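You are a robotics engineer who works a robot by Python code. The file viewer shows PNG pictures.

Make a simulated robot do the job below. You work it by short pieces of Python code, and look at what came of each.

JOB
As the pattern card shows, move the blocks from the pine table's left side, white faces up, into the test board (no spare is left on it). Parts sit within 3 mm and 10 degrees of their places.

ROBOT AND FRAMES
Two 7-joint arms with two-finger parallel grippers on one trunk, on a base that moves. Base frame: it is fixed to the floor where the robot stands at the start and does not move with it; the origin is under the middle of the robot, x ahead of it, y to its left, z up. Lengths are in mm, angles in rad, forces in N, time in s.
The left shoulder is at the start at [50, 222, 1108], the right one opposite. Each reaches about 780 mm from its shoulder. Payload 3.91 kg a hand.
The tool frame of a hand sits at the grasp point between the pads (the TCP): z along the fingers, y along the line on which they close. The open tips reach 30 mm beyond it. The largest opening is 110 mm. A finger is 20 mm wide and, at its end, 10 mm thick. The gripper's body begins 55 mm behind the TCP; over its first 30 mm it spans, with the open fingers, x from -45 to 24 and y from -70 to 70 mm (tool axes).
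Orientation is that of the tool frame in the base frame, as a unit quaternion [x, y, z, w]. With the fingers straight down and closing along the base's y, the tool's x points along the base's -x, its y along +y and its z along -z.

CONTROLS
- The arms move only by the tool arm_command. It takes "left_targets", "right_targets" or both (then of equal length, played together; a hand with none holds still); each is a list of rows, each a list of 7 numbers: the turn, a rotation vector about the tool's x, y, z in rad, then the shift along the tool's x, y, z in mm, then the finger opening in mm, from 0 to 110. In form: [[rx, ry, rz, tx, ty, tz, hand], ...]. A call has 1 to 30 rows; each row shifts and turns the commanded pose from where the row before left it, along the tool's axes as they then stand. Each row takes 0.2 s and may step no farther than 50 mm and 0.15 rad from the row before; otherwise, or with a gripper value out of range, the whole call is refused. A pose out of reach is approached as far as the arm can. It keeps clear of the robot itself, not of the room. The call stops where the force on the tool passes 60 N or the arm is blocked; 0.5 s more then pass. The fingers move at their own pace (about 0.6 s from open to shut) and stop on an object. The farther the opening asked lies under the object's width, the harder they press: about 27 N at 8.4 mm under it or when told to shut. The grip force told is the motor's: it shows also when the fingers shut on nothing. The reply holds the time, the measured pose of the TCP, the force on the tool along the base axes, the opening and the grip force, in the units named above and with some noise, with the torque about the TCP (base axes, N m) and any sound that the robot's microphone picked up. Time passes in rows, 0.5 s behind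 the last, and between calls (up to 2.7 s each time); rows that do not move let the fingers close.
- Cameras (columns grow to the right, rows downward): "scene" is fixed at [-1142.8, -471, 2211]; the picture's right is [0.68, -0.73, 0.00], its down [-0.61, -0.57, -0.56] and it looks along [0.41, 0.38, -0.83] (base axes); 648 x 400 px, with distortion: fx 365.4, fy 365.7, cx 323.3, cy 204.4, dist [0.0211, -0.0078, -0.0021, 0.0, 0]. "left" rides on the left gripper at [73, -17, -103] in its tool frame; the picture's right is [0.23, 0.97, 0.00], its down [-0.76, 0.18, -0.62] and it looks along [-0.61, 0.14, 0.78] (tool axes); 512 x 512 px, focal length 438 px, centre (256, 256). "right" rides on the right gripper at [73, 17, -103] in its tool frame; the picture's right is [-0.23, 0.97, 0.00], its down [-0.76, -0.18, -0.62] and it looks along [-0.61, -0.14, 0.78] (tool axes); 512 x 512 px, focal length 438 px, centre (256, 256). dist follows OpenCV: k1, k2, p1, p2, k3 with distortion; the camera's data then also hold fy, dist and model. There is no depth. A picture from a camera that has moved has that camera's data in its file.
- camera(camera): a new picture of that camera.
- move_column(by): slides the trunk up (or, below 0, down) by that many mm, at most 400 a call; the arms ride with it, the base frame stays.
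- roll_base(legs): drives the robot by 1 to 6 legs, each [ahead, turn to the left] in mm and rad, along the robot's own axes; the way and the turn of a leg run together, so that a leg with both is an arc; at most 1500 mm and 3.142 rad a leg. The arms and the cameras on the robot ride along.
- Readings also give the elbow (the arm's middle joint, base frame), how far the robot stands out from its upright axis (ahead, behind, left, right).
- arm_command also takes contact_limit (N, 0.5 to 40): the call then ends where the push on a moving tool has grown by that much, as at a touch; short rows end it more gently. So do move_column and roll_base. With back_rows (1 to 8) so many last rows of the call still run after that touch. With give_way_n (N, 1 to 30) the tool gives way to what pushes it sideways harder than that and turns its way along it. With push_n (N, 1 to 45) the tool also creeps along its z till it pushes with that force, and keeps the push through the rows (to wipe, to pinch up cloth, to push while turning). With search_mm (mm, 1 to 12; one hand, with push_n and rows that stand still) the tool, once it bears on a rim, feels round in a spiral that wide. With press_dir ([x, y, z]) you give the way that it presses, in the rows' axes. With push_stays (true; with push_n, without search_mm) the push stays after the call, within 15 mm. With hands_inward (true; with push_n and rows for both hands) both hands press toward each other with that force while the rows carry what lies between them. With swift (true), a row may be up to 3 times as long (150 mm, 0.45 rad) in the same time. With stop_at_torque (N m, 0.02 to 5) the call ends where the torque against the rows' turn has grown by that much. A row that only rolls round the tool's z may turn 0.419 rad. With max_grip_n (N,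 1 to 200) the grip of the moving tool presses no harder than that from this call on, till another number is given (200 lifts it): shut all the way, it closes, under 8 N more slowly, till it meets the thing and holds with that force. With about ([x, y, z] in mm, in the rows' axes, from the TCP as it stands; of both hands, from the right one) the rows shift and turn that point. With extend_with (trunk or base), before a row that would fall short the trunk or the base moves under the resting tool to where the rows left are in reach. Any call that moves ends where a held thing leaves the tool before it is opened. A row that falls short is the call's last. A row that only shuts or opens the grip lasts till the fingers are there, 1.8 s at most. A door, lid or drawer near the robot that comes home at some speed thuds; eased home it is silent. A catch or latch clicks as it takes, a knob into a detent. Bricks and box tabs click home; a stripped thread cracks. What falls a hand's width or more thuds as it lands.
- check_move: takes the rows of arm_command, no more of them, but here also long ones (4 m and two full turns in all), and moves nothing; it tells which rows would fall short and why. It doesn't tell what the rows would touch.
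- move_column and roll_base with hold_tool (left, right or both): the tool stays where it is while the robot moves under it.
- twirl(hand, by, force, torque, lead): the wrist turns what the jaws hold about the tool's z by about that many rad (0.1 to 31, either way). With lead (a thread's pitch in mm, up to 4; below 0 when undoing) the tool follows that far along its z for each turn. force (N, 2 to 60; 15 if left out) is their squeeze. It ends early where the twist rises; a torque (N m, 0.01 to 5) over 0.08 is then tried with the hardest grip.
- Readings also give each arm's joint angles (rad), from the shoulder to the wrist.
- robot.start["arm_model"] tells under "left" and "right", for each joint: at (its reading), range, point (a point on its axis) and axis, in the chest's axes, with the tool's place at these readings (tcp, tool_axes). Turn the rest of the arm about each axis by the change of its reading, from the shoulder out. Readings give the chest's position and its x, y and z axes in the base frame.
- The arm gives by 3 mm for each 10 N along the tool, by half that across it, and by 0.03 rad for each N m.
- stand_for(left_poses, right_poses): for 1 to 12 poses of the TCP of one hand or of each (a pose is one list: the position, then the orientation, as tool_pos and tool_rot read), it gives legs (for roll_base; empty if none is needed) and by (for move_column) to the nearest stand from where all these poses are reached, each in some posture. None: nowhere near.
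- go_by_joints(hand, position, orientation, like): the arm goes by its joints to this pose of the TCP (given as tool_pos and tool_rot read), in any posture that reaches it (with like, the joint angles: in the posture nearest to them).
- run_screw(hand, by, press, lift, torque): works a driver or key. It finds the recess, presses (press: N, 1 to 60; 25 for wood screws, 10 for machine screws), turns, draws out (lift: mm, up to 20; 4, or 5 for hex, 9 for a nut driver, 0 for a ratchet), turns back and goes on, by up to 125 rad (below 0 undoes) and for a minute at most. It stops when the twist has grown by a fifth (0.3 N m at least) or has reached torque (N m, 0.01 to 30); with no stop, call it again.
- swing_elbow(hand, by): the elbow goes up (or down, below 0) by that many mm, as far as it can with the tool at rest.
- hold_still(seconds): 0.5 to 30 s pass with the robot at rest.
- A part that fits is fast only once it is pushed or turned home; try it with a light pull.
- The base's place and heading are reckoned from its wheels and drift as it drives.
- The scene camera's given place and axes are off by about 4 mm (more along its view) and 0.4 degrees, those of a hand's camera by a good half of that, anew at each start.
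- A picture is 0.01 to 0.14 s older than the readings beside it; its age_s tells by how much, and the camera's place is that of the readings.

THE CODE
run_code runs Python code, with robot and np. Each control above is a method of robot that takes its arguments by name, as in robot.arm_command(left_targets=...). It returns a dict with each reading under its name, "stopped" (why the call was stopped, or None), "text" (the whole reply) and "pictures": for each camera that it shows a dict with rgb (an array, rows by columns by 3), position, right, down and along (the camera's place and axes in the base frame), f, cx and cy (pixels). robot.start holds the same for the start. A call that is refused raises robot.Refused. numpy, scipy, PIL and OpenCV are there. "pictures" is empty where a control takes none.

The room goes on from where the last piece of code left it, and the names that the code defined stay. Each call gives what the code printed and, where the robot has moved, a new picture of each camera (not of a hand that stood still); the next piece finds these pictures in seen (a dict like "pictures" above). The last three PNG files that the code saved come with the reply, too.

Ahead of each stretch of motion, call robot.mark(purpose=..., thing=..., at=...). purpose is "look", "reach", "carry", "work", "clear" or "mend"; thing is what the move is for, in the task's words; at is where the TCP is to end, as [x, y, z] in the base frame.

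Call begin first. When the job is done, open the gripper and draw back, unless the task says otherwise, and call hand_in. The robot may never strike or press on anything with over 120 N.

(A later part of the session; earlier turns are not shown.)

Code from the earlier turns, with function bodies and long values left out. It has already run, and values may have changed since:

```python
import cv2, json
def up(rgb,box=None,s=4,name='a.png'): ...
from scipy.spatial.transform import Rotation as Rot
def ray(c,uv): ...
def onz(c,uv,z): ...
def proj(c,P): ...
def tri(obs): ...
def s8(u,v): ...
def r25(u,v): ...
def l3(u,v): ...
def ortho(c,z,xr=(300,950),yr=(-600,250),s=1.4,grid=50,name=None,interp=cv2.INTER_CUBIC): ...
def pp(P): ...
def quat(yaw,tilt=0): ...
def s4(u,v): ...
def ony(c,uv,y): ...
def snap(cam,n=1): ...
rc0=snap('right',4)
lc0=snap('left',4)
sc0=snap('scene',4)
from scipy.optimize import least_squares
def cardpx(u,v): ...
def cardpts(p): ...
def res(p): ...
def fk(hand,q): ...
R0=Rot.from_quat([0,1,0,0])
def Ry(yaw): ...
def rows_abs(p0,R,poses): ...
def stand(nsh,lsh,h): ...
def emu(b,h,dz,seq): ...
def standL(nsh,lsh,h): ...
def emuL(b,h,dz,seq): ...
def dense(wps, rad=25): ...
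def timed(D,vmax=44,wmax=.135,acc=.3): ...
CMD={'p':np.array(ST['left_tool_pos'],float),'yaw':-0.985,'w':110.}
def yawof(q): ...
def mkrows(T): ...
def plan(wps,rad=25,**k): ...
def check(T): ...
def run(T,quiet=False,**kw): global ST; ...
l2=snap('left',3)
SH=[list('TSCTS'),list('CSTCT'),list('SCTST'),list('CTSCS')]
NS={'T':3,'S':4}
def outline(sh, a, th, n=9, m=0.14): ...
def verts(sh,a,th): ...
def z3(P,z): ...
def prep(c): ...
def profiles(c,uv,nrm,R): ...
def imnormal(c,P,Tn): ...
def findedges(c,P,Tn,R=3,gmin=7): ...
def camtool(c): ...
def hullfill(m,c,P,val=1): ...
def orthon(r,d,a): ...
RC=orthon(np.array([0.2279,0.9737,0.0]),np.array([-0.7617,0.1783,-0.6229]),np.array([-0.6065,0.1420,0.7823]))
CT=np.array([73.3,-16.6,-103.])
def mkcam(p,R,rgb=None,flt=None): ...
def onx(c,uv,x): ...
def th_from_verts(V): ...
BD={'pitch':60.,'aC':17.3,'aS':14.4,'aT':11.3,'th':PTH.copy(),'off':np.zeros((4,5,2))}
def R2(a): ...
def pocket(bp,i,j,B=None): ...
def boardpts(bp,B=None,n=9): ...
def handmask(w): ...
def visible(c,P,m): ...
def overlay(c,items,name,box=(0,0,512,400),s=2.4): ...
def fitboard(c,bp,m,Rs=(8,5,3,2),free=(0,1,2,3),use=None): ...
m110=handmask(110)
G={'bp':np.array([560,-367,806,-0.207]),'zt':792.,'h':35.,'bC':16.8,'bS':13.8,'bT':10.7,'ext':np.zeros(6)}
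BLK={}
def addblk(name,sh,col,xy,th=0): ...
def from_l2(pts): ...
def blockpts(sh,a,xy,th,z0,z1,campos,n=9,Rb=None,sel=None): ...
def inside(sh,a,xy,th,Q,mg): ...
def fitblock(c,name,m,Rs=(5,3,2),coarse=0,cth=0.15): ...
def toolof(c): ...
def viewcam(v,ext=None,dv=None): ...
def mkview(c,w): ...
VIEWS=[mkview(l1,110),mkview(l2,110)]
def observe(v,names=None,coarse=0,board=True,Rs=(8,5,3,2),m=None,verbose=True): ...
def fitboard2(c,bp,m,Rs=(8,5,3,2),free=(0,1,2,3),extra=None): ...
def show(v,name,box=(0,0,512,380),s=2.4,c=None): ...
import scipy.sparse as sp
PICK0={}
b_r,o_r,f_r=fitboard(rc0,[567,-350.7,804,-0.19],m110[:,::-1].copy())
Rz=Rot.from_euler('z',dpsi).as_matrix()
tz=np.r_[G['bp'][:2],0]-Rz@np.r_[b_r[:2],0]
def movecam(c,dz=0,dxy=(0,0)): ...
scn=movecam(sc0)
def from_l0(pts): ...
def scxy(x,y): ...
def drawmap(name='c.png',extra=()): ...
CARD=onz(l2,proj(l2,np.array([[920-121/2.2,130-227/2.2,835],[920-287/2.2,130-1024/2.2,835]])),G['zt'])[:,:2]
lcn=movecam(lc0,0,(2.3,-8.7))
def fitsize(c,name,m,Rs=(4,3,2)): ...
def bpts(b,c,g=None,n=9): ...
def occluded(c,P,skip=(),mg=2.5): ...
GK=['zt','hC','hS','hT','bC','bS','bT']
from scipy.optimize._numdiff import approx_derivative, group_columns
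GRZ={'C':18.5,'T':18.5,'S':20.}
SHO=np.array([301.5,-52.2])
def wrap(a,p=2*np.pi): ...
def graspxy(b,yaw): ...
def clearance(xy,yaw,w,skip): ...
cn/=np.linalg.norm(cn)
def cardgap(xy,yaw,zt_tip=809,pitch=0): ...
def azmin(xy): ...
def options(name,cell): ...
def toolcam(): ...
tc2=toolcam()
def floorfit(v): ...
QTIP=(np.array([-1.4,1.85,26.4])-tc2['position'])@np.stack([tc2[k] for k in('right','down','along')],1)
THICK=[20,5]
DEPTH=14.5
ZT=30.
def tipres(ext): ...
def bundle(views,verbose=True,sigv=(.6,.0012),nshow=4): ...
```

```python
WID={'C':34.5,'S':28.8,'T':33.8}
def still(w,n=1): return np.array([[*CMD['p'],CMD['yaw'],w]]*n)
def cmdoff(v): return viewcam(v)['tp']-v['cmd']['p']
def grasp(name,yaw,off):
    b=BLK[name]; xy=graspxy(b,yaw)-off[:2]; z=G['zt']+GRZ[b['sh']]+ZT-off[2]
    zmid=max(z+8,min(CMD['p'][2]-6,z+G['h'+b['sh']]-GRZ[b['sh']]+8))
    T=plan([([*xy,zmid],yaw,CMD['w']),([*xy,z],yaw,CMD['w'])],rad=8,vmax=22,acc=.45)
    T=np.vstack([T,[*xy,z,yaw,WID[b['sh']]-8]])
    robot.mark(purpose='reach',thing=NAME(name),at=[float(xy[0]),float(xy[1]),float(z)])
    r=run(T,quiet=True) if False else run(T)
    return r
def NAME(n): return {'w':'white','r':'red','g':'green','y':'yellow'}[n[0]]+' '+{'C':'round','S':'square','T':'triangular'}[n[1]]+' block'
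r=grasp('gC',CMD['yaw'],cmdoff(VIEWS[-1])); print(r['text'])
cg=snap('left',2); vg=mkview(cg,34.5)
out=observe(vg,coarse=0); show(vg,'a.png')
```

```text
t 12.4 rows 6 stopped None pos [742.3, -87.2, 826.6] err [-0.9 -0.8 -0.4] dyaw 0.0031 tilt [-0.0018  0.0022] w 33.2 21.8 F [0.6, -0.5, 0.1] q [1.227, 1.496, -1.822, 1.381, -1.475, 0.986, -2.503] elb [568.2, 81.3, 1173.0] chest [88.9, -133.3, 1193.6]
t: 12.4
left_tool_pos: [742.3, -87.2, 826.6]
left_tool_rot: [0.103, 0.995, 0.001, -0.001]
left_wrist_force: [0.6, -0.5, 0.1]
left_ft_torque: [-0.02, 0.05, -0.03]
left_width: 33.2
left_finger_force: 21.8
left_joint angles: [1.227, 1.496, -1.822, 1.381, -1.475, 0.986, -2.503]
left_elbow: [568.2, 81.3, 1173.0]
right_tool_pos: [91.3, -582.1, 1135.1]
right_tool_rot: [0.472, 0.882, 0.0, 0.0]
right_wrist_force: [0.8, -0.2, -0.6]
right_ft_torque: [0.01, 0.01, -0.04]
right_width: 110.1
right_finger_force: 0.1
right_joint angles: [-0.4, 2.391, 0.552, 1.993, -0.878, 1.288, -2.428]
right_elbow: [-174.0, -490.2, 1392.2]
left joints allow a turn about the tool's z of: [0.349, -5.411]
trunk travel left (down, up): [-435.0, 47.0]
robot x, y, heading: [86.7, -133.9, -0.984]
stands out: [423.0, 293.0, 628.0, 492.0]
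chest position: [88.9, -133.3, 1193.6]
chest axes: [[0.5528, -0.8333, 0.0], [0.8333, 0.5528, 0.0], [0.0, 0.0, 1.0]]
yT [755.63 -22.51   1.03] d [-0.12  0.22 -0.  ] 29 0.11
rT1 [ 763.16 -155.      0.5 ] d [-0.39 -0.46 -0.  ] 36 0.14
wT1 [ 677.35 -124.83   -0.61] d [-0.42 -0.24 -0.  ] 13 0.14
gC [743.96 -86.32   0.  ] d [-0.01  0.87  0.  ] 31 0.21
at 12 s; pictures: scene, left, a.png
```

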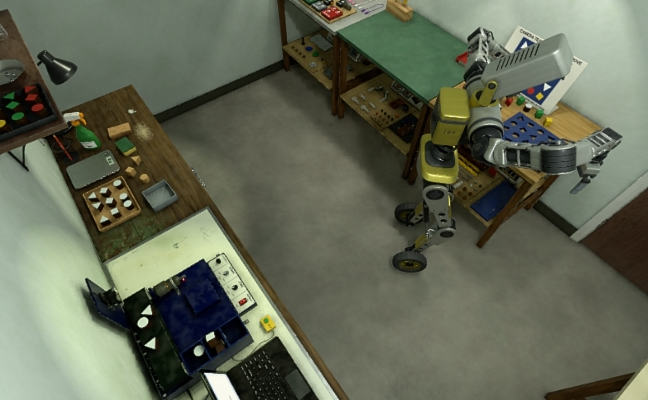

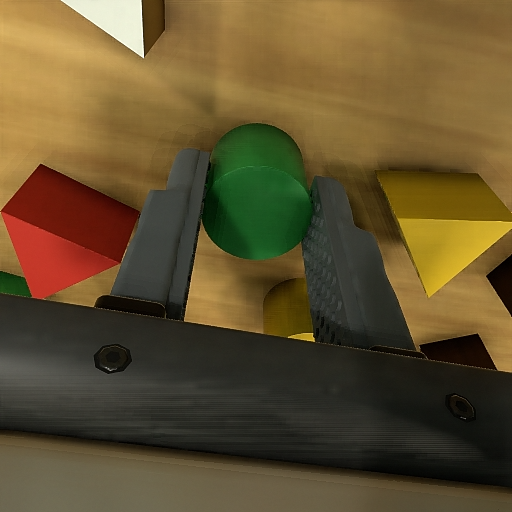

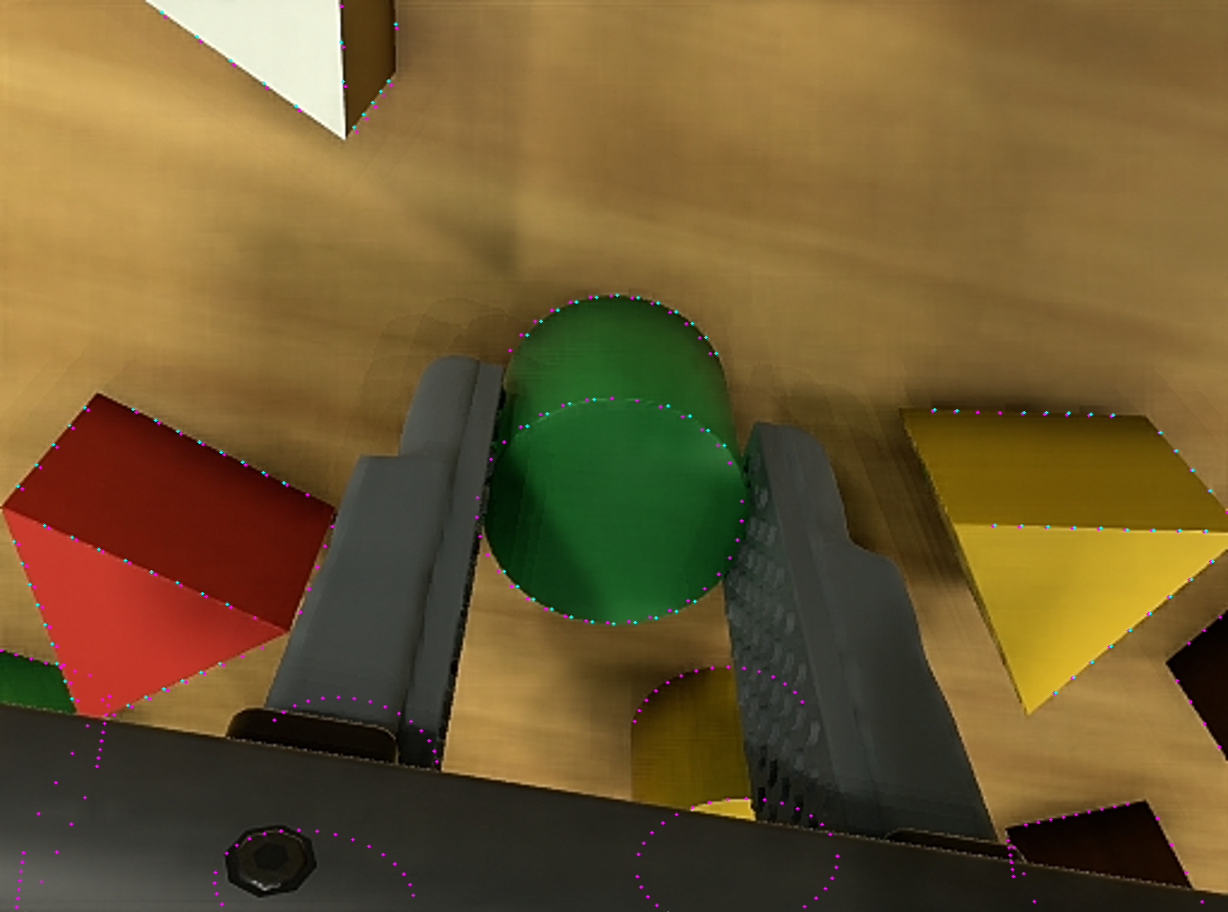

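```python
R0m=R0.as_matrix()
def handcam(v):
    t=toolcam(); c=mkcam(R0m@t['position'],R0m@np.stack([t[k] for k in('right','down','along')],1),v['rgb']); c['flt']=v['flt']; return c
def handmask(w,tight=False):
    m=np.zeros((512,512),np.uint8); t=toolcam()
    cv2.fillPoly(m,[np.array([(0,284),(512,362),(512,512),(0,512)])],1)
    for sg in(-1,1):
        y0=sg*(w/2+((-.6 if sg<0 else .8) if tight else -1.5))
        for za,zb,th_,xx in((-55,5,20,12.5),(5,31 if tight else 32,13.5,10.5 if tight else 11.5),(-55,-40,27,16)):
            hullfill(m,t,[(x,y,z) for x in(-xx,xx) for y in(y0,y0+sg*th_) for z in(za,zb)])
    return m
def heldpts(sh,x,campos,n=12):
    h=G['h'+sh]; P,Tn,ok,kd=blockpts(sh,G['b'+sh],np.zeros(2),x[3],0,h,campos-x[:3],n)
    R=Rot.from_rotvec([x[4],x[5],0]).as_matrix(); return P@R.T+x[:3],Tn@R.T,ok,kd
def fitheld(v,H,Rs=(7,4,2.5,2),sz=.5,st=.02):
    c=handcam(v); sh=H['sh']; x=H['x'].copy(); x0=H['x0']; m=handmask(WID[sh],True)
    sg=np.array([5,1.5,sz,.1 if sh!='C' else .001,st,st])
    for R in Rs:
        P,Tn,ok,kd=heldpts(sh,x,c['position']); idx=np.where(ok&visible(c,P,m))[0]
        e,nr,k,g=findedges(c,P[idx],Tn[idx],R,gmin=4); idx,e,nr=idx[k],e[k],nr[k]
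        fs=max(.45,R/5)
        def f(y):
            d=((proj(c,heldpts(sh,y,c['position'])[0][idx])-e)*nr).sum(1)/fs
            return np.r_[np.sign(d)*np.sqrt(np.log1p(d*d)+1e-12)*.7,(y-x0)/sg]
        x=least_squares(f,x,x_scale=[1,1,1,.05,.03,.03]).x
    d=((proj(c,heldpts(sh,x,c['position'])[0][idx])-e)*nr).sum(1)
    H['x']=x; H['e']=e; H['res']=np.median(abs(d)); H['n']=(len(idx),int((abs(d)<.7).sum())); return x
def takeheld(name,v=None):
    b=BLK[name]; PICK0[name]=dict(b); sh=b['sh']; yaw=CMD['yaw']
    d=R2(-yaw)@(b['xy']-graspxy(b,yaw))
    x=np.array([d[0],d[1],-(GRZ[sh]+ZT),b['th']-yaw,0,0]); b['state']='held'
    return {'name':name,'sh':sh,'x':x.copy(),'x0':x.copy()}
def heldmask(v,H):
    m=handmask(WID[H['sh']]); c=handcam(v); sh=H['sh']; V=verts(sh,G['b'+sh]+1.3,H['x'][3])+H['x'][:2]
    hullfill(m,c,np.r_[z3(V,H['x'][2]),z3(V,H['x'][2]+G['h'+sh])]); return m
def detour(a,b,rmin=238):
    d=b-a; t=np.clip((SHO-a)@d/(d@d),0,1); q=a+t*d; L=np.linalg.norm(q-SHO)
    if L<rmin-12 and .12<t<.88: return SHO+(q-SHO)/L*(rmin+8),t
    return None,t
HOV=13.
def carry(H,cell,yaw,off=np.zeros(3),dry=False):
    pc,pth=pocket(G['bp'],*cell); xy=pc-R2(yaw)@H['x'][:2]-off[:2]; z=G['bp'][2]+HOV-H['x'][2]-off[2]
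    zc=G['zt']+GRZ[H['sh']]+ZT+68; w=CMD['w']; a=CMD['p'][:2]
    wps=[([*a,zc],CMD['yaw'],w)]; rad=[44]
    q,t=detour(a,xy)
    if q is not None: wps.append(([*q,zc],CMD['yaw']+t*(yaw-CMD['yaw']),w)); rad.append(120)
    wps+=[([*xy,zc],yaw,w),([*xy,z],yaw,w)]; rad.append(30)
    T=plan(wps,rad=rad); t=check(T)
    if 'every row' not in t or dry: print(len(T),t); return None
    robot.mark(purpose='carry',thing=NAME(H['name']),at=[float(xy[0]),float(xy[1]),float(z-HOV-DEPTH)])
    return run(T)
def measure(H,cell,name='a.png'):
    c0=snap('left',2); v=mkview(c0,WID[H['sh']]); x=fitheld(v,H); m=heldmask(v,H); c=viewcam(v)
    bp,o,f=fitboard2(c,G['bp'],m,(8,5,3,2)); v['obs']={'board':o}; v['mask']=m
    pc,pth=pocket(bp,*cell); Rh=c['tR']@R0m.T; bot=c['tp']+Rh@x[:3]; byaw=np.arctan2(Rh[1,0],Rh[0,0])+x[3]
    ax=Rh@Rot.from_rotvec([x[4],x[5],0]).apply([0,0,1])
    dth=0. if H['sh']=='C' else wrap(pth-byaw,2*np.pi/NS[H['sh']])
    # the pocket alone
    P,Tn,ID=boardpts(bp,n=16); k=(ID==cell[0]*5+cell[1])&visible(c,P,m)&~occluded(c,P); e,nr,ok,g=findedges(c,P[k],Tn[k],2.5)
    Q=onz(c,e,bp[2]); N=np.c_[Tn[k][:,1],-Tn[k][:,0]]; dn=((Q-P[k])[:,:2]*N).sum(1)[ok]
    own=least_squares(lambda d:np.r_[N[ok]@d-dn,d*.3],[0,0],loss='cauchy',f_scale=.2).x if ok.sum()>3 else np.zeros(2)
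    M={'v':v,'bp':bp,'d':pc-bot[:2],'dth':dth,'gap':bot[2]-bp[2],'own':own,'ax':ax,'cell':cell,'bot':bot,'pc':pc}
    print('held',x[:3].round(2),'ang',np.degrees(x[3:]-H['x0'][3:]).round(2),'res %.2f'%H['res'],H['n'],'| board d',(bp-G['bp']).round(3),len(f),'res %.2f'%np.median(abs(f)))
    print('need d',M['d'].round(2),'dth %.2f deg'%np.degrees(dth),'gap %.2f'%M['gap'],'own pocket off',own.round(2),ok.sum(),'axis',ax[:2].round(3),'tcp-cmd',(c['tp']-CMD['p']).round(2))
    hc=handcam(v); Ph,_,okh,_=heldpts(H['sh'],x,hc['position'])
    overlay(c,[(proj(c,P[visible(c,P,m)]),(255,0,0)),(proj(hc,Ph[okh]),(255,0,255)),(H['e'],(0,255,255))],name,(60,0,460,330),2.4)
    return M
HL=takeheld('gC'); print(fitheld(vg,HL).round(3),HL['res'],HL['n'])
vg['obs'].pop('gC',None); VIEWS.append(vg)
r=carry(HL,(2,1),np.radians(-12),np.array([.5,-.5,0]))
M=measure(HL,(2,1))
```

```text
[  1.381   0.256 -48.181   0.209   0.001  -0.005] 0.08081569007063802 (52, 52)
t 15.2 rows 12 stopped None pos [539.8, -298.1, 861.6] err [-0.3 -1.6  0.7] dyaw -0.0030 tilt [-0.0006 -0.006 ] w 33.2 21.1 F [-0.4, 0.7, -0.2] q [1.304, 1.108, -1.731, 1.92, -1.833, 1.236, -1.503] elb [594.7, -27.9, 1149.5] chest [87.7, -132.5, 1191.8]
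held [  1.27   0.18 -48.14] ang [ 0.   -0.11 -0.13] res 0.09 (53, 51) | board d [ 1.751  0.154  2.77  -0.001] 134 res 0.12
need d [1.98 0.43] dth 0.00 deg gap 11.82 own pocket off [-0.11  0.03] 24 axis [-0.002  0.006] tcp-cmd [ 0.44 -0.52  1.55]
at 15 s; pictures: scene, left, a.png
```

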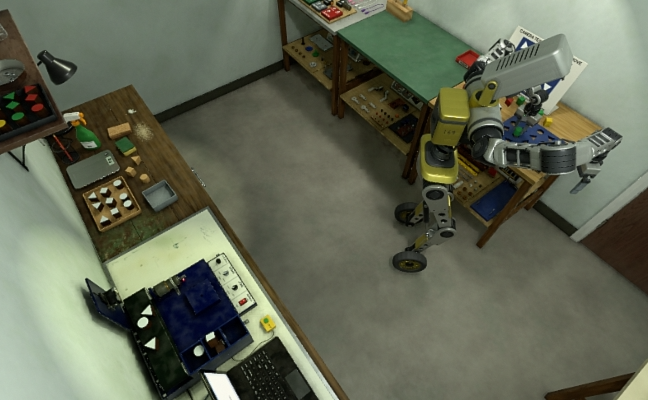

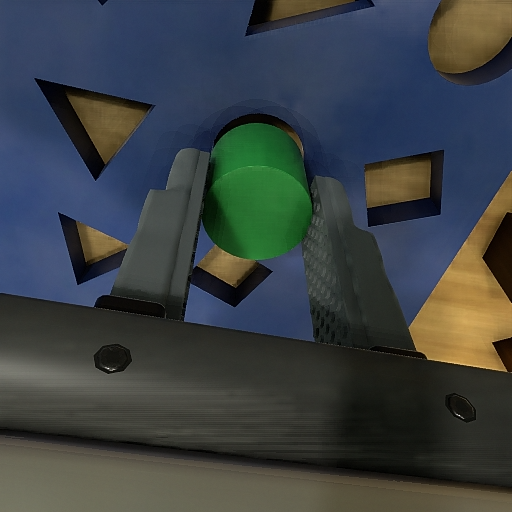

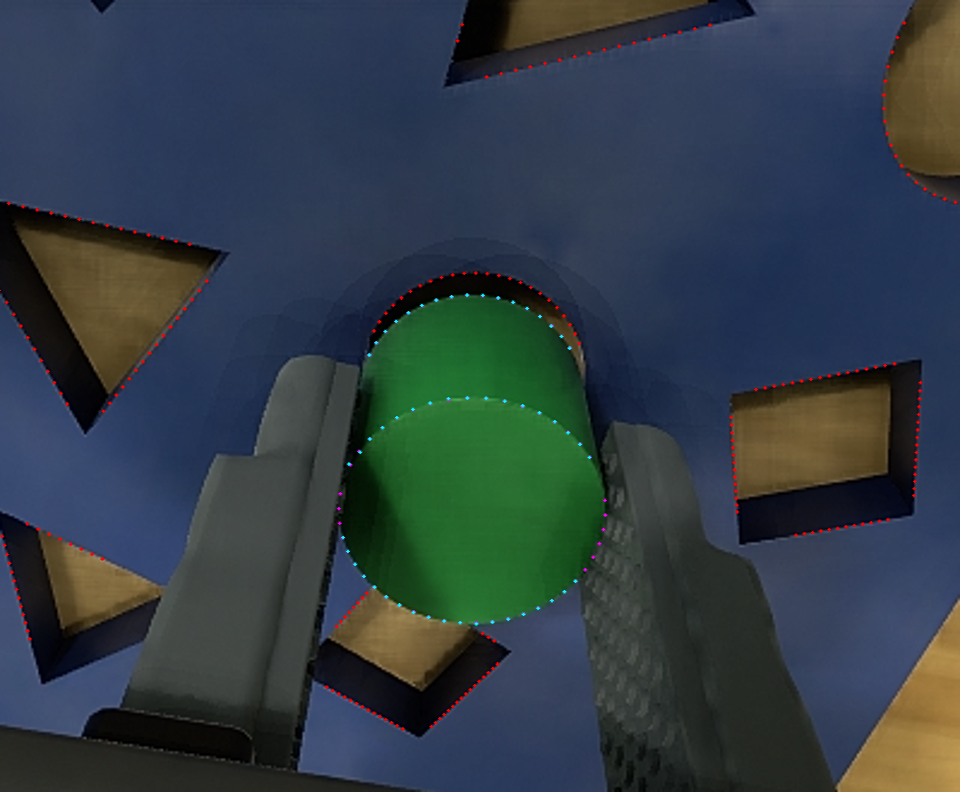

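```python
VIEWS.append(M['v']); bundle(VIEWS,nshow=5)
M=measure(HL,(2,1))
```

```text
med res px 0.09 bx 559.146(0.652); by -363.568(0.537); bz 802.724(0.830); bpsi -0.211(0.002); zt 778.808(0.856); hC 32.543(0.177); hS 37.472(0.169); hT 32.593(0.136); bC 17.325(0.057); bS 14.476(0.058); bT 11.321(0.038); ex -0.932(0.556); ey -0.457(0.334); ez 3.459(0.403); erx 0.000(0.001); ery 0.004(0.001); erz 0.001(0.002); pitch 61.959(0.125); aC 18.148(0.051); aS 15.318(0.043); aT 12.197(0.037)
 view d [0.96 0.31 0.35] [ 0.5 -1.7 -1.2] tcp-cmd [-193.33 -289.42   45.04]
 view d [-0.27 -0.06  0.27] [0.6 1.  0.3] tcp-cmd [0.98 0.46 0.01]
 view d [-0.1  -0.4   0.27] [-1.1 -0.  -0.2] tcp-cmd [ 0.62 -1.08  0.34]
 view d [ 0.37 -0.04 -0.18] [-0.6 -0.   0.9] tcp-cmd [-0.34 -0.06 -0.  ]
 view d [-0.96  0.19 -0.7 ] [-0.2  0.3  0.1] tcp-cmd [-0.52 -0.33  0.85]
held [  0.75   0.25 -48.16] ang [ 0.   -0.11 -0.15] res 0.07 (53, 52) | board d [ 0.957 -0.177  0.716 -0.   ] 136 res 0.10
need d [1.49 0.43] dth 0.00 deg gap 10.83 own pocket off [-0.03  0.02] 24 axis [-0.003  0.006] tcp-cmd [ 0.44 -0.52  1.55]
at 15 s; pictures: a.png
```

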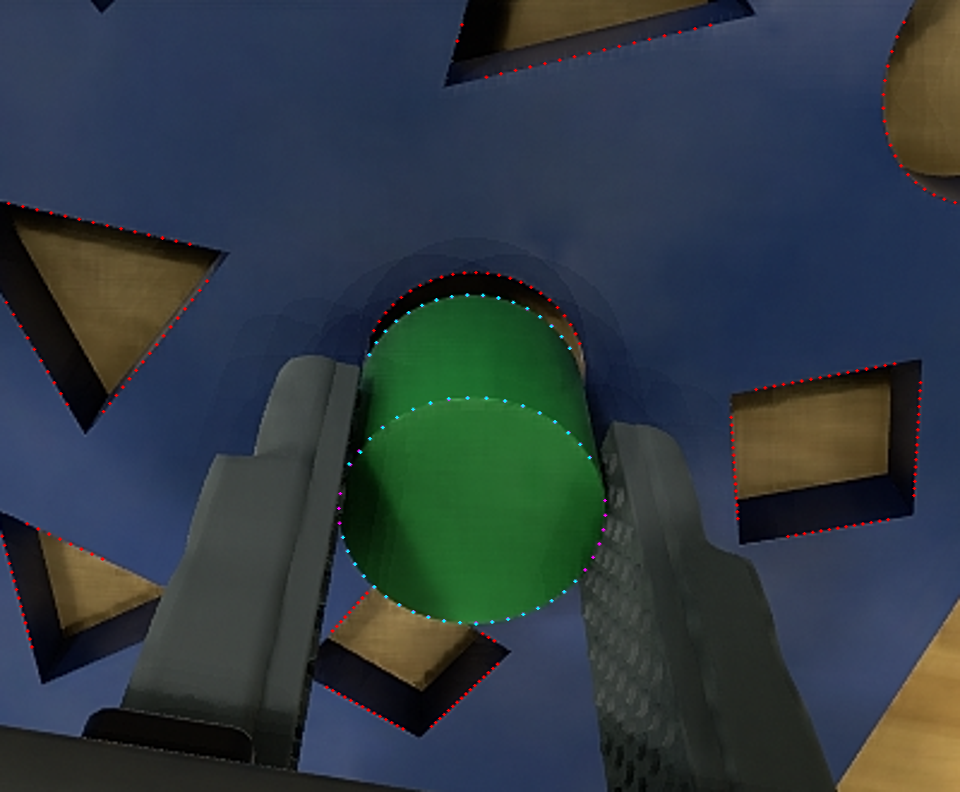

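```python
def insert(H,M,d=None,extra=0.,lim=5,slow=False):
    d=M['d'] if d is None else np.array(d); w=CMD['w']; p=CMD['p'].copy(); yaw=CMD['yaw']+M['dth']
    xy=p[:2]+d-(R2(yaw)-R2(CMD['yaw']))@H['x'][:2]; zr=p[2]-M['gap']; zf=zr-DEPTH-extra
    rows=[[*(p[:2]+(xy-p[:2])*.7),p[2]-min(2.5,M['gap']*.2),CMD['yaw']+.7*M['dth'],w],[*xy,zr+M['gap']*.5,yaw,w],[*xy,zr+2.5,yaw,w],[*xy,zr-.5,yaw,w],[*xy,zr-3.5,yaw,w],[*xy,zr-7.5,yaw,w],[*xy,zr-11,yaw,w]]
    z=zr-11
    while z>zf+.01:
        z=max(zf,z-(1.2 if slow else 2.2)); rows.append([*xy,z,yaw,w])
    robot.mark(purpose='carry',thing=NAME(H['name']),at=[float(xy[0]),float(xy[1]),float(zr-DEPTH)])
    r=run(np.array(rows),contact_limit=lim)
    print('rim z %.1f floor z %.1f'%(zr,zr-DEPTH),r['left_ft_torque'])
    return r
r=insert(HL,M,d=(1.8,.4),extra=3.5,slow=True); print(r['text'][:400])
M2=measure(HL,(2,1))
```

```text
t 18.4 rows 13 stopped stopped in row 13 (left hand): the force on the tool changed by as much as was asked; the commanded pose now lies on the row's line, as far along as the tool got pos [541.5, -296.3, 835.6] err [-0.4 -0.2  3.5] dyaw -0.0030 tilt [-0.002   0.0002] w 33.2 21.3 F [0.4, -1.2, 0.7] q [1.251, 1.08, -1.747, 1.866, -1.864, 1.183, -1.513] elb [592.5, -35.1, 1139.7] chest [87.7, -132.5, 1191.7]
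rim z 850.1 floor z 835.6 [0.01, 0.06, -0.01]
t: 18.4
left_tool_pos: [541.5, -296.3, 835.6]
left_tool_rot: [0.106, 0.994, 0.0, -0.001]
left_wrist_force: [0.4, -1.2, 0.7]
left_ft_torque: [0.01, 0.06, -0.01]
left_width: 33.2
left_finger_force: 21.3
left_joint angles: [1.251, 1.08, -1.747, 1.866, -1.864, 1.183, -1.513]
left_elbow: [592.5, -35.1, 1139.7]
right_tool_pos: [91.2, -582.1, 1135.1]
right_tool_rot: [0.472, 0.882, 0.0, 0.0]
right_wrist_f
held [  1.12   0.23 -48.3 ] ang [ 0.   -0.16 -0.56] res 0.11 (36, 34) | board d [ 0.792 -0.729  1.029 -0.001] 103 res 0.12
need d [-0.96 -0.15] dth 0.00 deg gap -15.02 own pocket off [0. 0.] 0 axis [-0.008  0.006] tcp-cmd [ 0.71 -0.89  4.99]
at 18 s; pictures: scene, left, a.png
```

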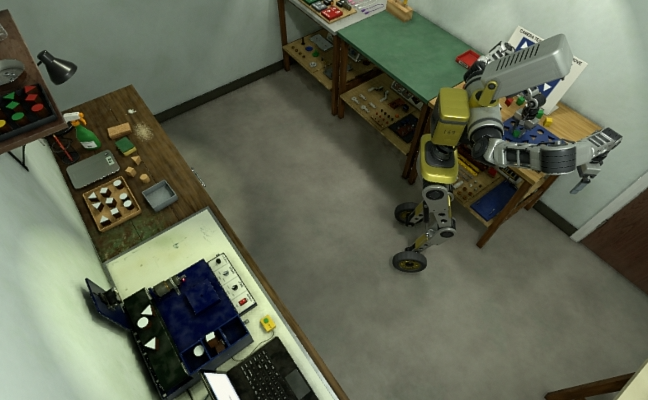

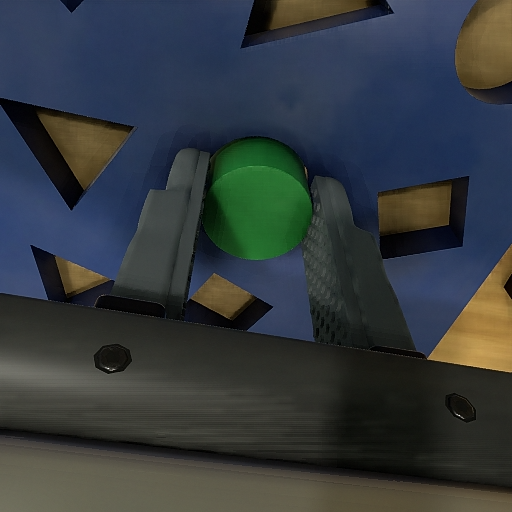

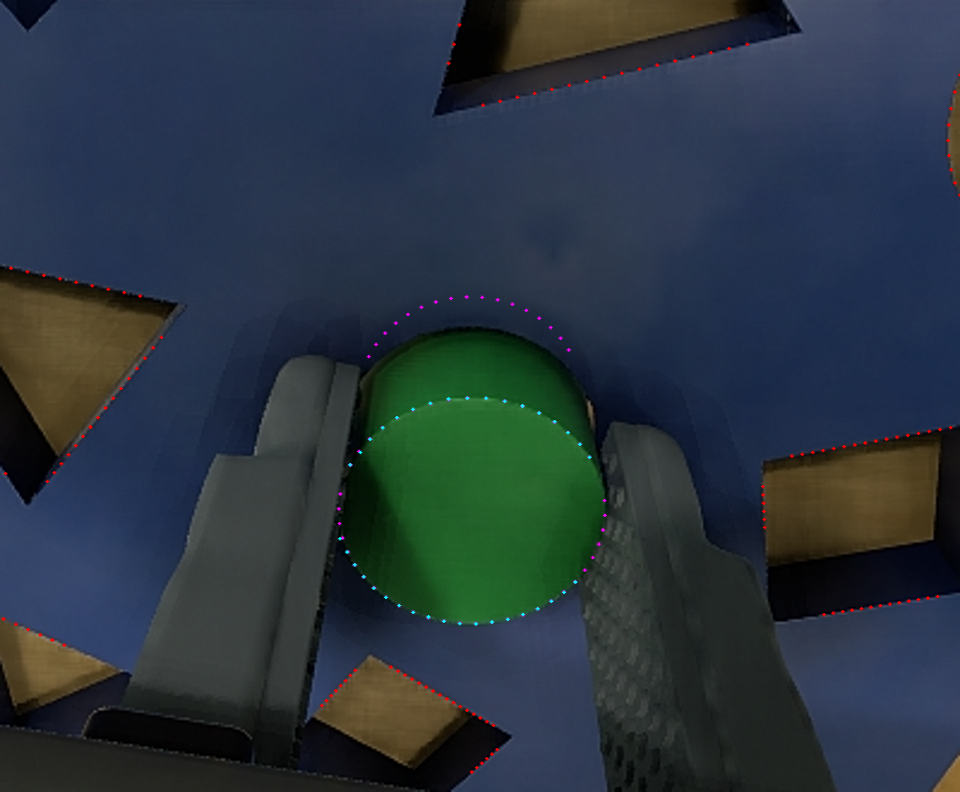

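```python
CMD['p'][2]=835.5
s_=0.995
for k in('bC','bS','bT','hC','hS','hT'): G[k]*=s_
G['zt']+=0.8; DEPTH=14.3; BD['pitch']=62.
ZF=G['bp'][2]-DEPTH
def ztop_of(b): return (ZF if b['state']=='placed' else G['zt'])+G['h'+b['sh']]
def bpts(b,c,g=None,n=9):
    g=g or G; z0=ZF if b.get('state')=='placed' else g['zt']
    return blockpts(b['sh'],g['b'+b['sh']],b['xy'],b['th'],z0,z0+g['h'+b['sh']],c['position'],n)
def occluded(c,P,skip=(),mg=2.5):
    occ=np.zeros(len(P),bool); o=c['position']
    for nme,b in BLK.items():
        if nme in skip or b['state']=='held': continue
        zs=np.linspace(G['zt'],ztop_of(b),9)
        t=np.clip((zs[None]-P[:,2:3])/(o[2]-P[:,2:3]),0,1); Q=P[:,None]+t[...,None]*(o-P)[:,None]
        occ|=inside(b['sh'],G['b'+b['sh']],b['xy'],b['th'],Q,mg).any(1)
    return occ
def setplaced(H,cell):
    pc,pth=pocket(G['bp'],*cell); BLK[H['name']].update(state='placed',xy=pc,th=pth,cell=cell)
setplaced(HL,(2,1))
# re-derive the blocks known only from the start pictures
pl,Rl=toolof(lc0); v0={'p':Rz@pl+tz,'R':Rz@Rl,'d':np.zeros(6),'rgb':lc0['rgb'],'flt':prep(lc0)}
c0=viewcam(v0)
sav={k:dict(BLK[k]) for k in('yT','wT2')}
for k in('rT2','rC','wT3','wT4','rS','wS3'):
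    b=BLK[k]; b['xy']=onz(c0,proj(lcn,np.r_[b['xy'],823.]),ztop_of(b))[:2]
x=fitblock(c0,'yT',m110,coarse=12)[0]; sh_=BLK['yT']['xy']-x[:2]; print('shift',sh_)
v0['d'][:2]=sh_; c0=viewcam(v0)
for k in('rT2','rC','wT3','wT4','rS','wS3'): BLK[k]['xy']=BLK[k]['xy']+sh_
for k in('rT2','rC','wT3','wT4','rS','wS3'):
    r_=fitblock(c0,k,m110,coarse=4); 
    if r_: print(k,(r_[0]-np.r_[BLK[k]['xy'],BLK[k]['th']]).round(2),np.median(abs(r_[2])).round(2)); BLK[k]['xy']=r_[0][:2]; BLK[k]['th']=r_[0][2]
b_r,_,_=fitboard(rc0,b_r,m110[:,::-1].copy()); Rz2=Rot.from_euler('z',G['bp'][3]-b_r[3]).as_matrix()
rcn=dict(rc0); rcn['position']=Rz2@(rc0['position']-b_r[:3])+G['bp'][:3]
for k in('right','down','along'): rcn[k]=Rz2@rc0[k]
mr=m110[:,::-1].copy()
for k in('wS4','gT'):
    r_=fitblock(rcn,k,mr,coarse=7,cth=.2); print(k,(r_[0]-np.r_[BLK[k]['xy'],BLK[k]['th']]).round(2),np.median(abs(r_[2])).round(2)); BLK[k]['xy']=r_[0][:2]; BLK[k]['th']=r_[0][2]
offs=[BLK[k]['xy']-onz(scn,proj(sc0,np.array([*p,828.])),ztop_of(BLK[k]))[:2] for k,p in(('wS2',(658,-18)),('wS4',(597,-138)),('rC',(527,29)),('wS3',(541,-38)),('wT4',(647,53)))]; print(np.round(offs,1))
for k,p in(('wC2',(595,-5)),('wC3',(511,-85))): BLK[k]['xy']=onz(scn,proj(sc0,np.array([*p,828.])),ztop_of(BLK[k]))[:2]+np.mean(offs,0)
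CARD=onz(viewcam(VIEWS[1]),proj(l2,np.array([[920-121/2.2,130-227/2.2,835],[920-287/2.2,130-1024/2.2,835]])),G['zt'])[:,:2]; print(CARD)
cn=np.array([CARD[0,1]-CARD[1,1],CARD[1,0]-CARD[0,0]]); cn/=np.linalg.norm(cn)
def cardgap(xy,yaw,pitch=0):
    R=Rot.from_euler('z',yaw)*Rot.from_euler('y',-pitch)*R0
    B=R.apply([(x,y,-85) for x in(-45,24) for y in np.linspace(-70,70,9)])+[*xy,G['zt']+19]
    lat=(B[:,:2]-CARD[1])@np.array([-cn[1],cn[0]]); g=(CARD[0]-B[:,:2])@cn+(B[:,2]-G['zt'])*np.tan(.235)
    return np.where(lat>-15,g,99).min()
show({'obs':{}},'a.png',c=c0); show({'obs':{}},'b.png',c=rcn); drawmap(extra=[CARD])
for n,cell in(('wT1',(3,1)),('gS1',(3,2)),('gS2',(3,2)),('yS',(3,4)),('wS4',(2,0)),('yT',(2,2)),('wS2',(2,3)),('wT4',(2,4)),('wS3',(1,1)),('wT3',(1,2)),('rT1',(1,4)),('rT2',(1,4)),('wT2',(0,0)),('rS',(0,1)),('gT',(0,3)),('wS1',(0,4))): options(n,cell)
```

```text
shift [ 0.83827118 -4.5717672 ]
rT2 [-0.2 -0.   0. ] 0.11
rC [-0.17  0.1   0.  ] 0.07
wT3 [-0.32 -0.01 -0.  ] 0.18
wT4 [-0.35  0.07 -0.  ] 0.17
rS [0.04 0.08 0.  ] 0.08
wS3 [ 0.02  0.71 -0.02] 0.08
wS4 [ 4.68  0.13 -0.  ] 0.31
Traceback (most recent call last):
  File "code33", line 39, in <module>
    r_=fitblock(rcn,k,mr,coarse=7,cth=.2); print(k,(r_[0]-np.r_[BLK[k]['xy'],BLK[k]['th']]).round(2),np.median(abs(r_[2])).round(2)); BLK[k]['xy']=r_[0][:2]; BLK[k]['th']=r_[0][2]
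                                                    ~~^^^
TypeError: 'NoneType' object is not subscriptable
at 18 s; pictures: none, as the robot has not moved
```

```python
o=np.array([[700-r_/2.6,-80-c_/2.6,815] for c_,r_ in[(100,270),(49,330)]]); V=onz(rcn,proj(rc0,o),ztop_of(BLK['gT']))[:,:2]
d=V[1]-V[0]; d/=np.linalg.norm(d); nrm=np.array([-d[1],d[0]]); BLK['gT']['th']=np.arctan2(nrm[1],nrm[0])
print(BLK['gT']['xy']); BLK['gT']['xy']=V[0]+d*G['bT']*np.sqrt(3)-nrm*G['bT']; print(BLK['gT']['xy'])
offs=[BLK[k]['xy']-onz(scn,proj(sc0,np.array([*p,828.])),ztop_of(BLK[k]))[:2] for k,p in(('wS2',(658,-18)),('wS4',(597,-138)),('rC',(527,29)),('wS3',(541,-38)),('wT4',(647,53)))]; print(np.round(offs,1))
for k,p in(('wC2',(595,-5)),('wC3',(511,-85))): BLK[k]['xy']=onz(scn,proj(sc0,np.array([*p,828.])),ztop_of(BLK[k]))[:2]+np.mean(offs,0)
CARD=onz(viewcam(VIEWS[1]),proj(l2,np.array([[920-121/2.2,130-227/2.2,835],[920-287/2.2,130-1024/2.2,835]])),G['zt'])[:,:2]; print(CARD)
cn=np.array([CARD[0,1]-CARD[1,1],CARD[1,0]-CARD[0,0]]); cn/=np.linalg.norm(cn)
def cardgap(xy,yaw,pitch=0):
    R=Rot.from_euler('z',yaw)*Rot.from_euler('y',-pitch)*R0
    B=R.apply([(x,y,-85) for x in(-45,24) for y in np.linspace(-70,70,9)])+[*xy,G['zt']+19]
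    lat=(B[:,:2]-CARD[1])@np.array([-cn[1],cn[0]]); g=(CARD[0]-B[:,:2])@cn+(B[:,2]-G['zt'])*np.tan(.235)
    return np.where(lat>-15,g,99).min()
show({'obs':{}},'a.png',c=c0); show({'obs':{}},'b.png',c=rcn); drawmap(extra=[CARD])
for n,cell in(('wT1',(3,1)),('gS1',(3,2)),('gS2',(3,2)),('yS',(3,4)),('wS4',(2,0)),('yT',(2,2)),('wS2',(2,3)),('wT4',(2,4)),('wS3',(1,1)),('wT3',(1,2)),('rT1',(1,4)),('rT2',(1,4)),('wT2',(0,0)),('rS',(0,1)),('gT',(0,3)),('wS1',(0,4))): options(n,cell)
```

```text
[ 580.9963627  -110.95076395]
[ 586.98102027 -110.27121345]
[[ -8.9 -13.4]
 [-11.5 -12.6]
 [-12.8 -13.8]
 [ -6.8 -13.9]
 [ -9.4 -14.5]]
[[ 903.85506202   54.22065854]
 [ 816.98079192 -360.25089267]]
wT1 [ 677. -125.] -> (3, 1) [ 481. -283.] min yaw -49 / -101
  pick   -5 clear 38.9 wS2 card 156 place [-77.  43.]
  pick   55 clear 34.3 wS2 card 133 place [-17.]
gS1 [ 811. -199.] -> (3, 2) [ 468. -344.] min yaw -27 / -104
  pick  -22 clear  8.3 wC1 card   8 place [-52.  38.]
  pick   68 clear 11.1 rT1 card -12 place [38.]
gS2 [ 777. -321.] -> (3, 2) [ 468. -344.] min yaw -35 / -104
  pick   31 clear 22.6 wC1 card  -9 place [-52.  38.]
yS [ 747. -382.] -> (3, 4) [ 442. -465.] min yaw -39 / -101
  pick   27 clear 30.9 gS2 card  54 place [-27.  63.]
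wS4 [ 595. -160.] -> (2, 0) [ 555. -236.] min yaw -67 / -83
  pick   -5 clear -1.4 gT card 230 place [-77.  13.]
yT [755. -23.] -> (2, 2) [ 529. -357.] min yaw -23 / -91
  pick   29 clear 23.9 yC1 card  79 place [18.]
wS2 [662. -41.] -> (2, 3) [ 516. -418.] min yaw -39 / -92
  pick   13 clear 21.0 wT4 card 172 place [-12.]
wT4 [658.  31.] -> (2, 4) [ 503. -478.] min yaw -27 / -89
  pick  -26 clear 18.8 wS2 card 202 place [18.]
  pick   34 clear 12.7 wT3 card 183 place [-42.]
wS3 [545. -60.] -> (1, 1) [ 602. -309.] min yaw -57 / -76
  pick  -23 clear  2.6 wC3 card 295 place [-37.  53.]
  pick   67 clear 20.7 gT card 275 place [53.]
wT3 [630.  95.] -> (1, 2) [ 589. -370.] min yaw -17 / -79
  pick  -13 clear 15.3 wT4 card 256 place [-62.  58.]
  pick   47 clear 18.2 wT4 card 223 place [-2.]
rT1 [ 763. -155.] -> (1, 4) [ 563. -491.] min yaw -36 / -75
  pick   -1 clear 26.3 gS1 card  64 place [-57.  63.]
  pick   59 clear  6.2 gS1 card  34 place [3.]
rT2 [542. 119.] -> (1, 4) [ 563. -491.] min yaw -14 / -75
  pick   27 clear 50.1 wT3 card 316 place [-57.  63.]
wT2 [783.  37.] -> (0, 0) [ 676. -262.] min yaw -10 / -60
  pick   31 clear 25.3 wS1 card  55 place [-22.]
rS [714.  89.] -> (0, 1) [ 663. -322.] min yaw -11 / -64
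  pick   70 clear 30.8 wT3 card 142 place [-2.]
gT [ 587. -110.] -> (0, 3) [ 637. -444.] min yaw -61 / -64
  pick  -42 clear  9.0 wS4 card 225 place [-27.]
  pick   18 clear -6.8 wS4 card 224 place [33.]
  pick   78 clear 11.4 wC3 card 237 place []
wS1 [851.  18.] -> (0, 4) [ 624. -504.] min yaw 4 / -57
  pick   19 clear 36.3 wT2 card  -5 place [28.]
at 18 s; pictures: a.png, b.png, c.png
```

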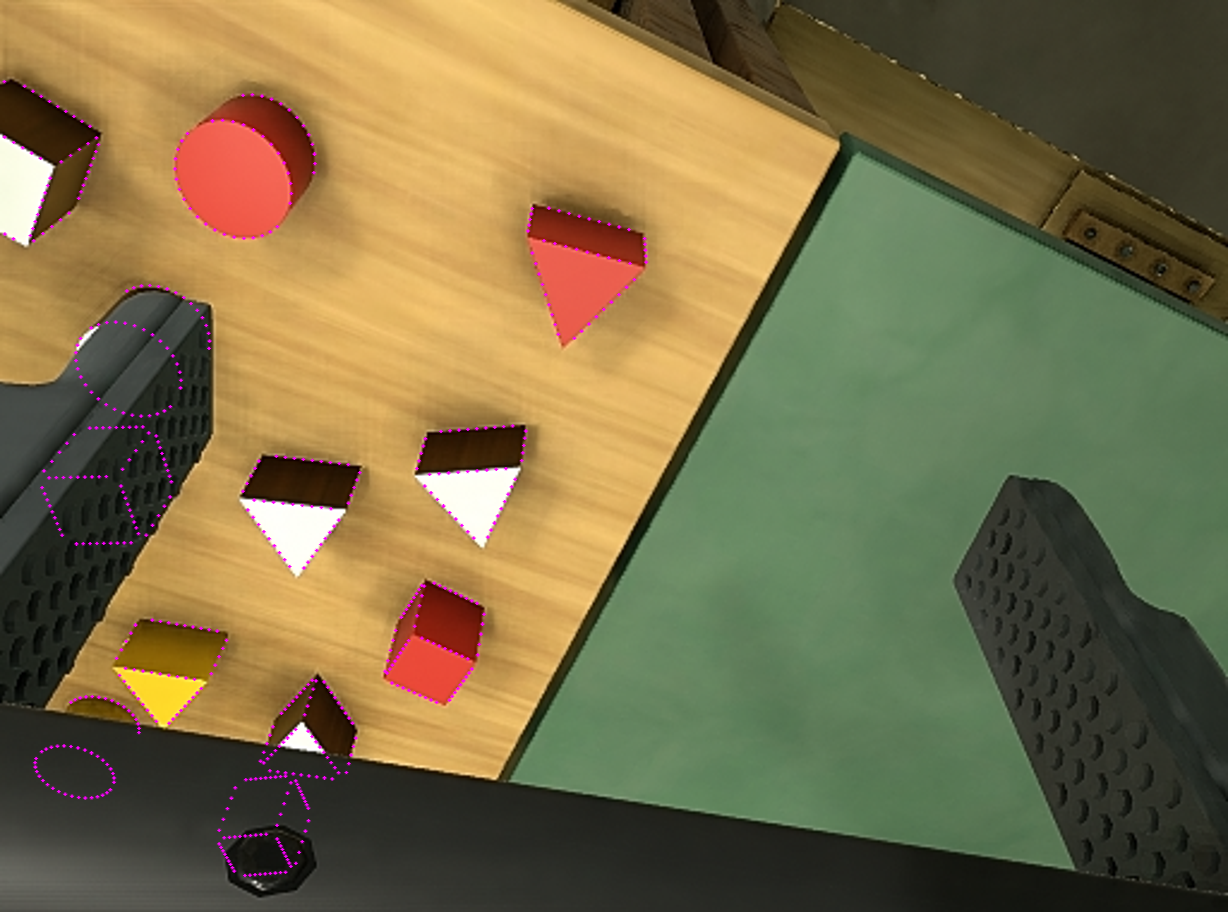

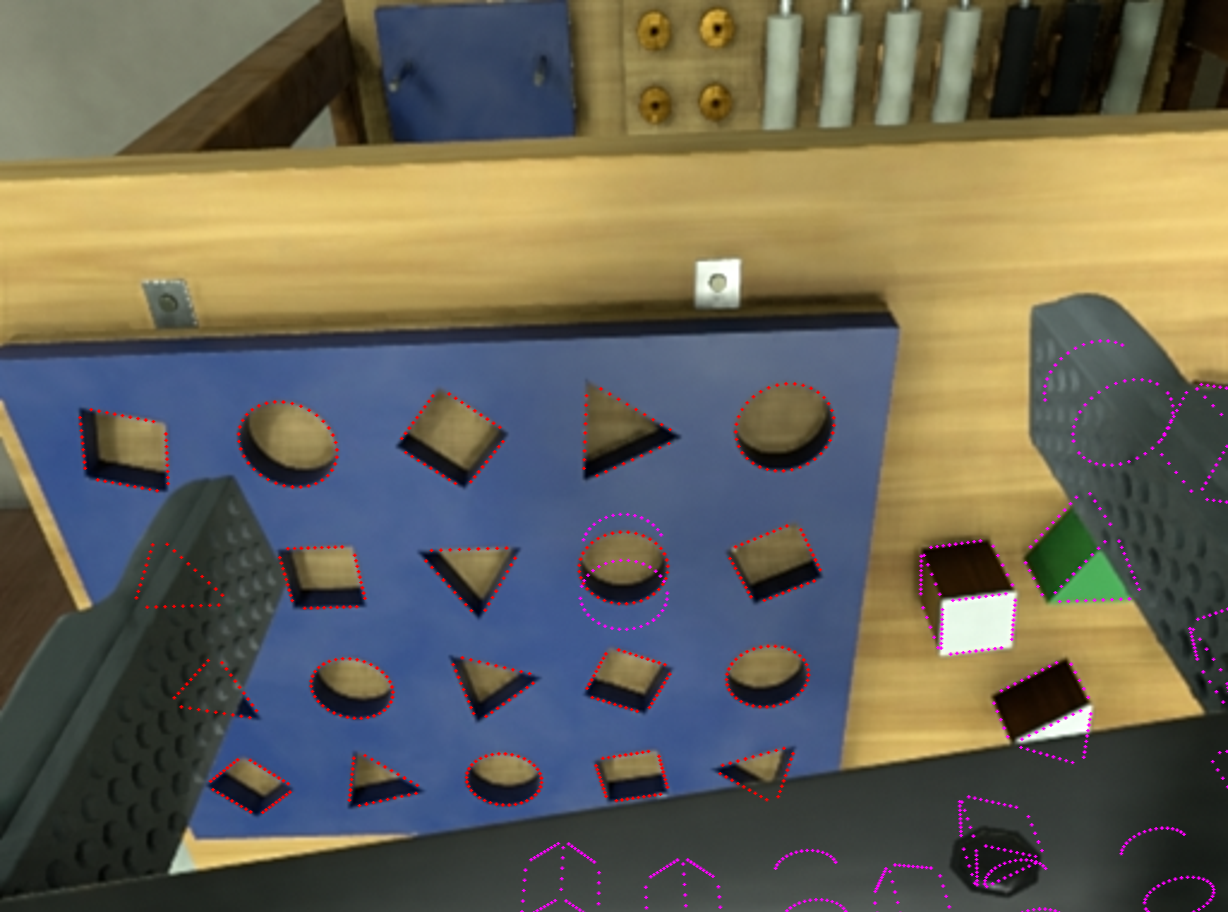

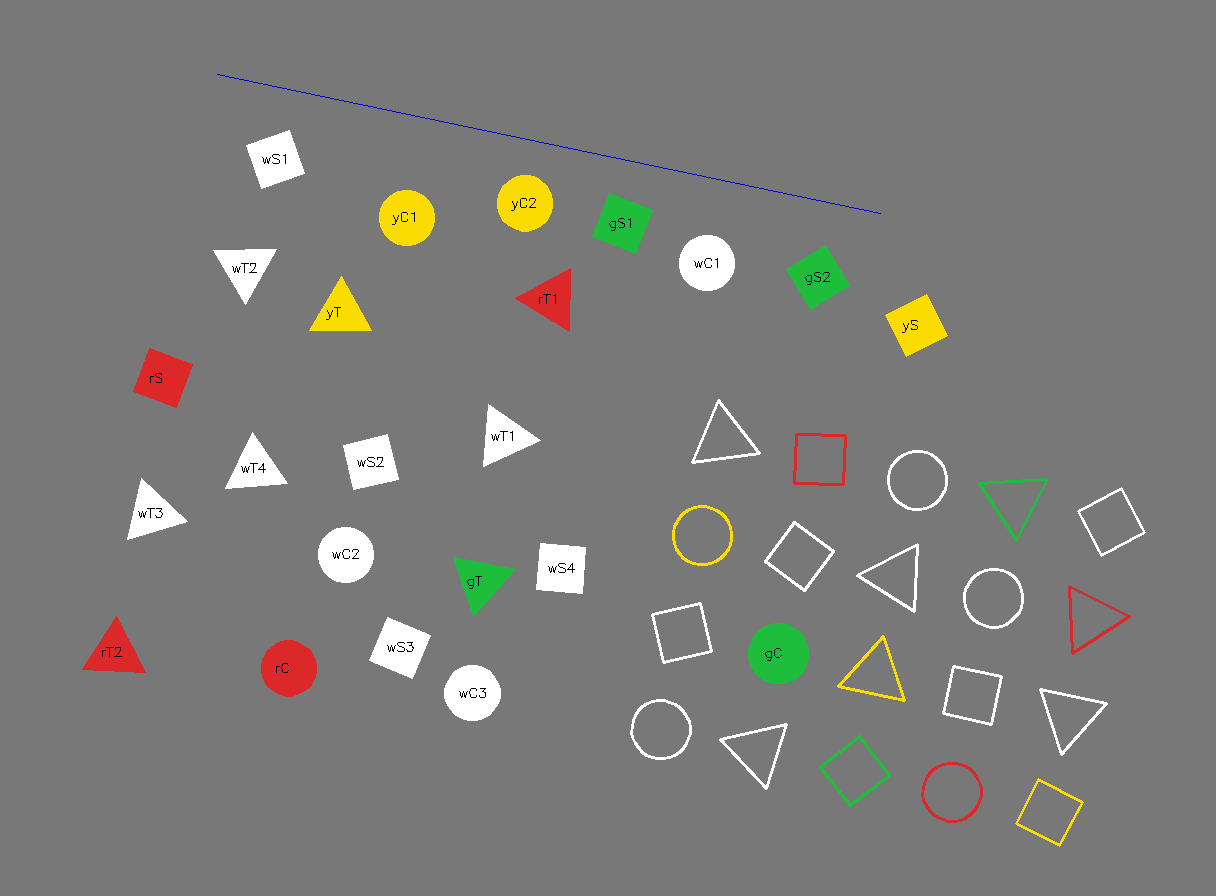

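```python
ZHOV=861.; ZTR=888.
def release(H):
    robot.mark(purpose='clear',thing=NAME(H['name']),at=[float(a) for a in CMD['p']])
    r=run(still(WID[H['sh']]+8),quiet=True); print('released: w',r['left_width'],r['stopped'],r['left_wrist_force'])
def reach(name,yaw,off=np.array([.3,-.5,0])):
    b=BLK[name]; xy=graspxy(b,yaw)-off[:2]; w=WID[b['sh']]+14; a=CMD['p'][:2]
    wps=[([*a,ZTR],CMD['yaw'],CMD['w'])]; rad=[27]
    q,t=detour(a,xy)
    if q is not None: wps.append(([*q,ZTR],CMD['yaw']+t*(yaw-CMD['yaw']),CMD['w']+t*(w-CMD['w']))); rad.append(120)
    wps+=[([*xy,ZTR],yaw,w),([*xy,ZHOV],yaw,w)]; rad.append(24)
    T=plan(wps,rad=rad); t=check(T)
    if 'every row' not in t: print('NOT MOVED',len(T),t); return None
    robot.mark(purpose='reach',thing=NAME(name),at=[float(xy[0]),float(xy[1]),float(G['zt']+GRZ[b['sh']]+ZT)])
    return run(T)
def lookpick(name,coarse=4,pic='a.png'):
    v=mkview(snap('left',2),CMD['w']); c=viewcam(v); m=handmask(CMD['w']); v['obs']={}; res={}
    near=[k for k,b in BLK.items() if b['state']=='table' and k!=name and np.linalg.norm(b['xy']-CMD['p'][:2])<140]
    for k in [name]+near:
        r_=fitblock(c,k,m,coarse=coarse,cth=.1)
        if r_ is None: continue
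        x,o,f=r_; d=x-np.r_[BLK[k]['xy'],BLK[k]['th']]; good=(abs(f)<.8).sum(); res[k]=(d,good,len(f))
        if k==name or (good>=26 and good>.8*len(f)): BLK[k]['xy']=x[:2]; BLK[k]['th']=x[2]; v['obs'][k]=o
    print('; '.join('%s d%s %d/%d'%(k,np.r_[d[:2],np.degrees(d[2])].round(1),g,n) for k,(d,g,n) in res.items()))
    b=BLK[name]; ty=np.arctan2(*(c['tR']@R0m.T)[[1,0],[0,0]])
    dy=0 if b['sh']=='C' else wrap(b['th']+np.pi/2-ty,{'S':np.pi/2,'T':np.pi/3}[b['sh']])
    yaw=CMD['yaw']+dy; off=cmdoff(v); cl=clearance(graspxy(b,yaw),yaw,CMD['w'],(name,))
    print('dyaw %.1f'%np.degrees(dy),'off',off.round(1),'clear',cl,'card %.0f'%cardgap(graspxy(b,yaw),yaw))
    if pic: show(v,pic,(0,0,512,340),1.9)
    return {'v':v,'yaw':yaw,'off':off,'ok':res[name][1]>=24 and res[name][1]>.75*res[name][2] and cl[0]>2.5}
def yawfor(name,deg):
    b=BLK[name]; y=np.radians(deg)
    return y if b['sh']=='C' else y+wrap(b['th']+np.pi/2-y,{'S':np.pi/2,'T':np.pi/3}[b['sh']])
release(HL)
reach('wT1',yawfor('wT1',-5)); L=lookpick('wT1'); print(L['ok'])
```

```text
released: w 42.5 None [0.0, -0.3, -0.3]
t 21.5 rows 10 stopped None pos [674.8, -129.2, 859.1] err [-1.6  0.7 -1.9] dyaw -0.0033 tilt [-0.0003 -0.006 ] w 47.6 0.1 F [0.3, -0.6, -0.1] q [1.211, 1.576, -1.695, 1.742, -1.656, 1.091, -2.058] elb [557.8, 100.0, 1184.9] chest [87.7, -132.5, 1191.8]
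wT1 d[-1.  -1.6  0.1] 46/46; yT d[-1.6 -2.3 -1.5] 17/17; rT1 d[-1.6 -1.5  0.1] 21/21; wS2 d[-0.9 -2.1 -0.3] 42/42
dyaw 0.2 off [-1.2 -1.5 -1.1] clear (38.36910806052392, 'wS2') card 157
True
at 22 s; pictures: scene, left, a.png
```

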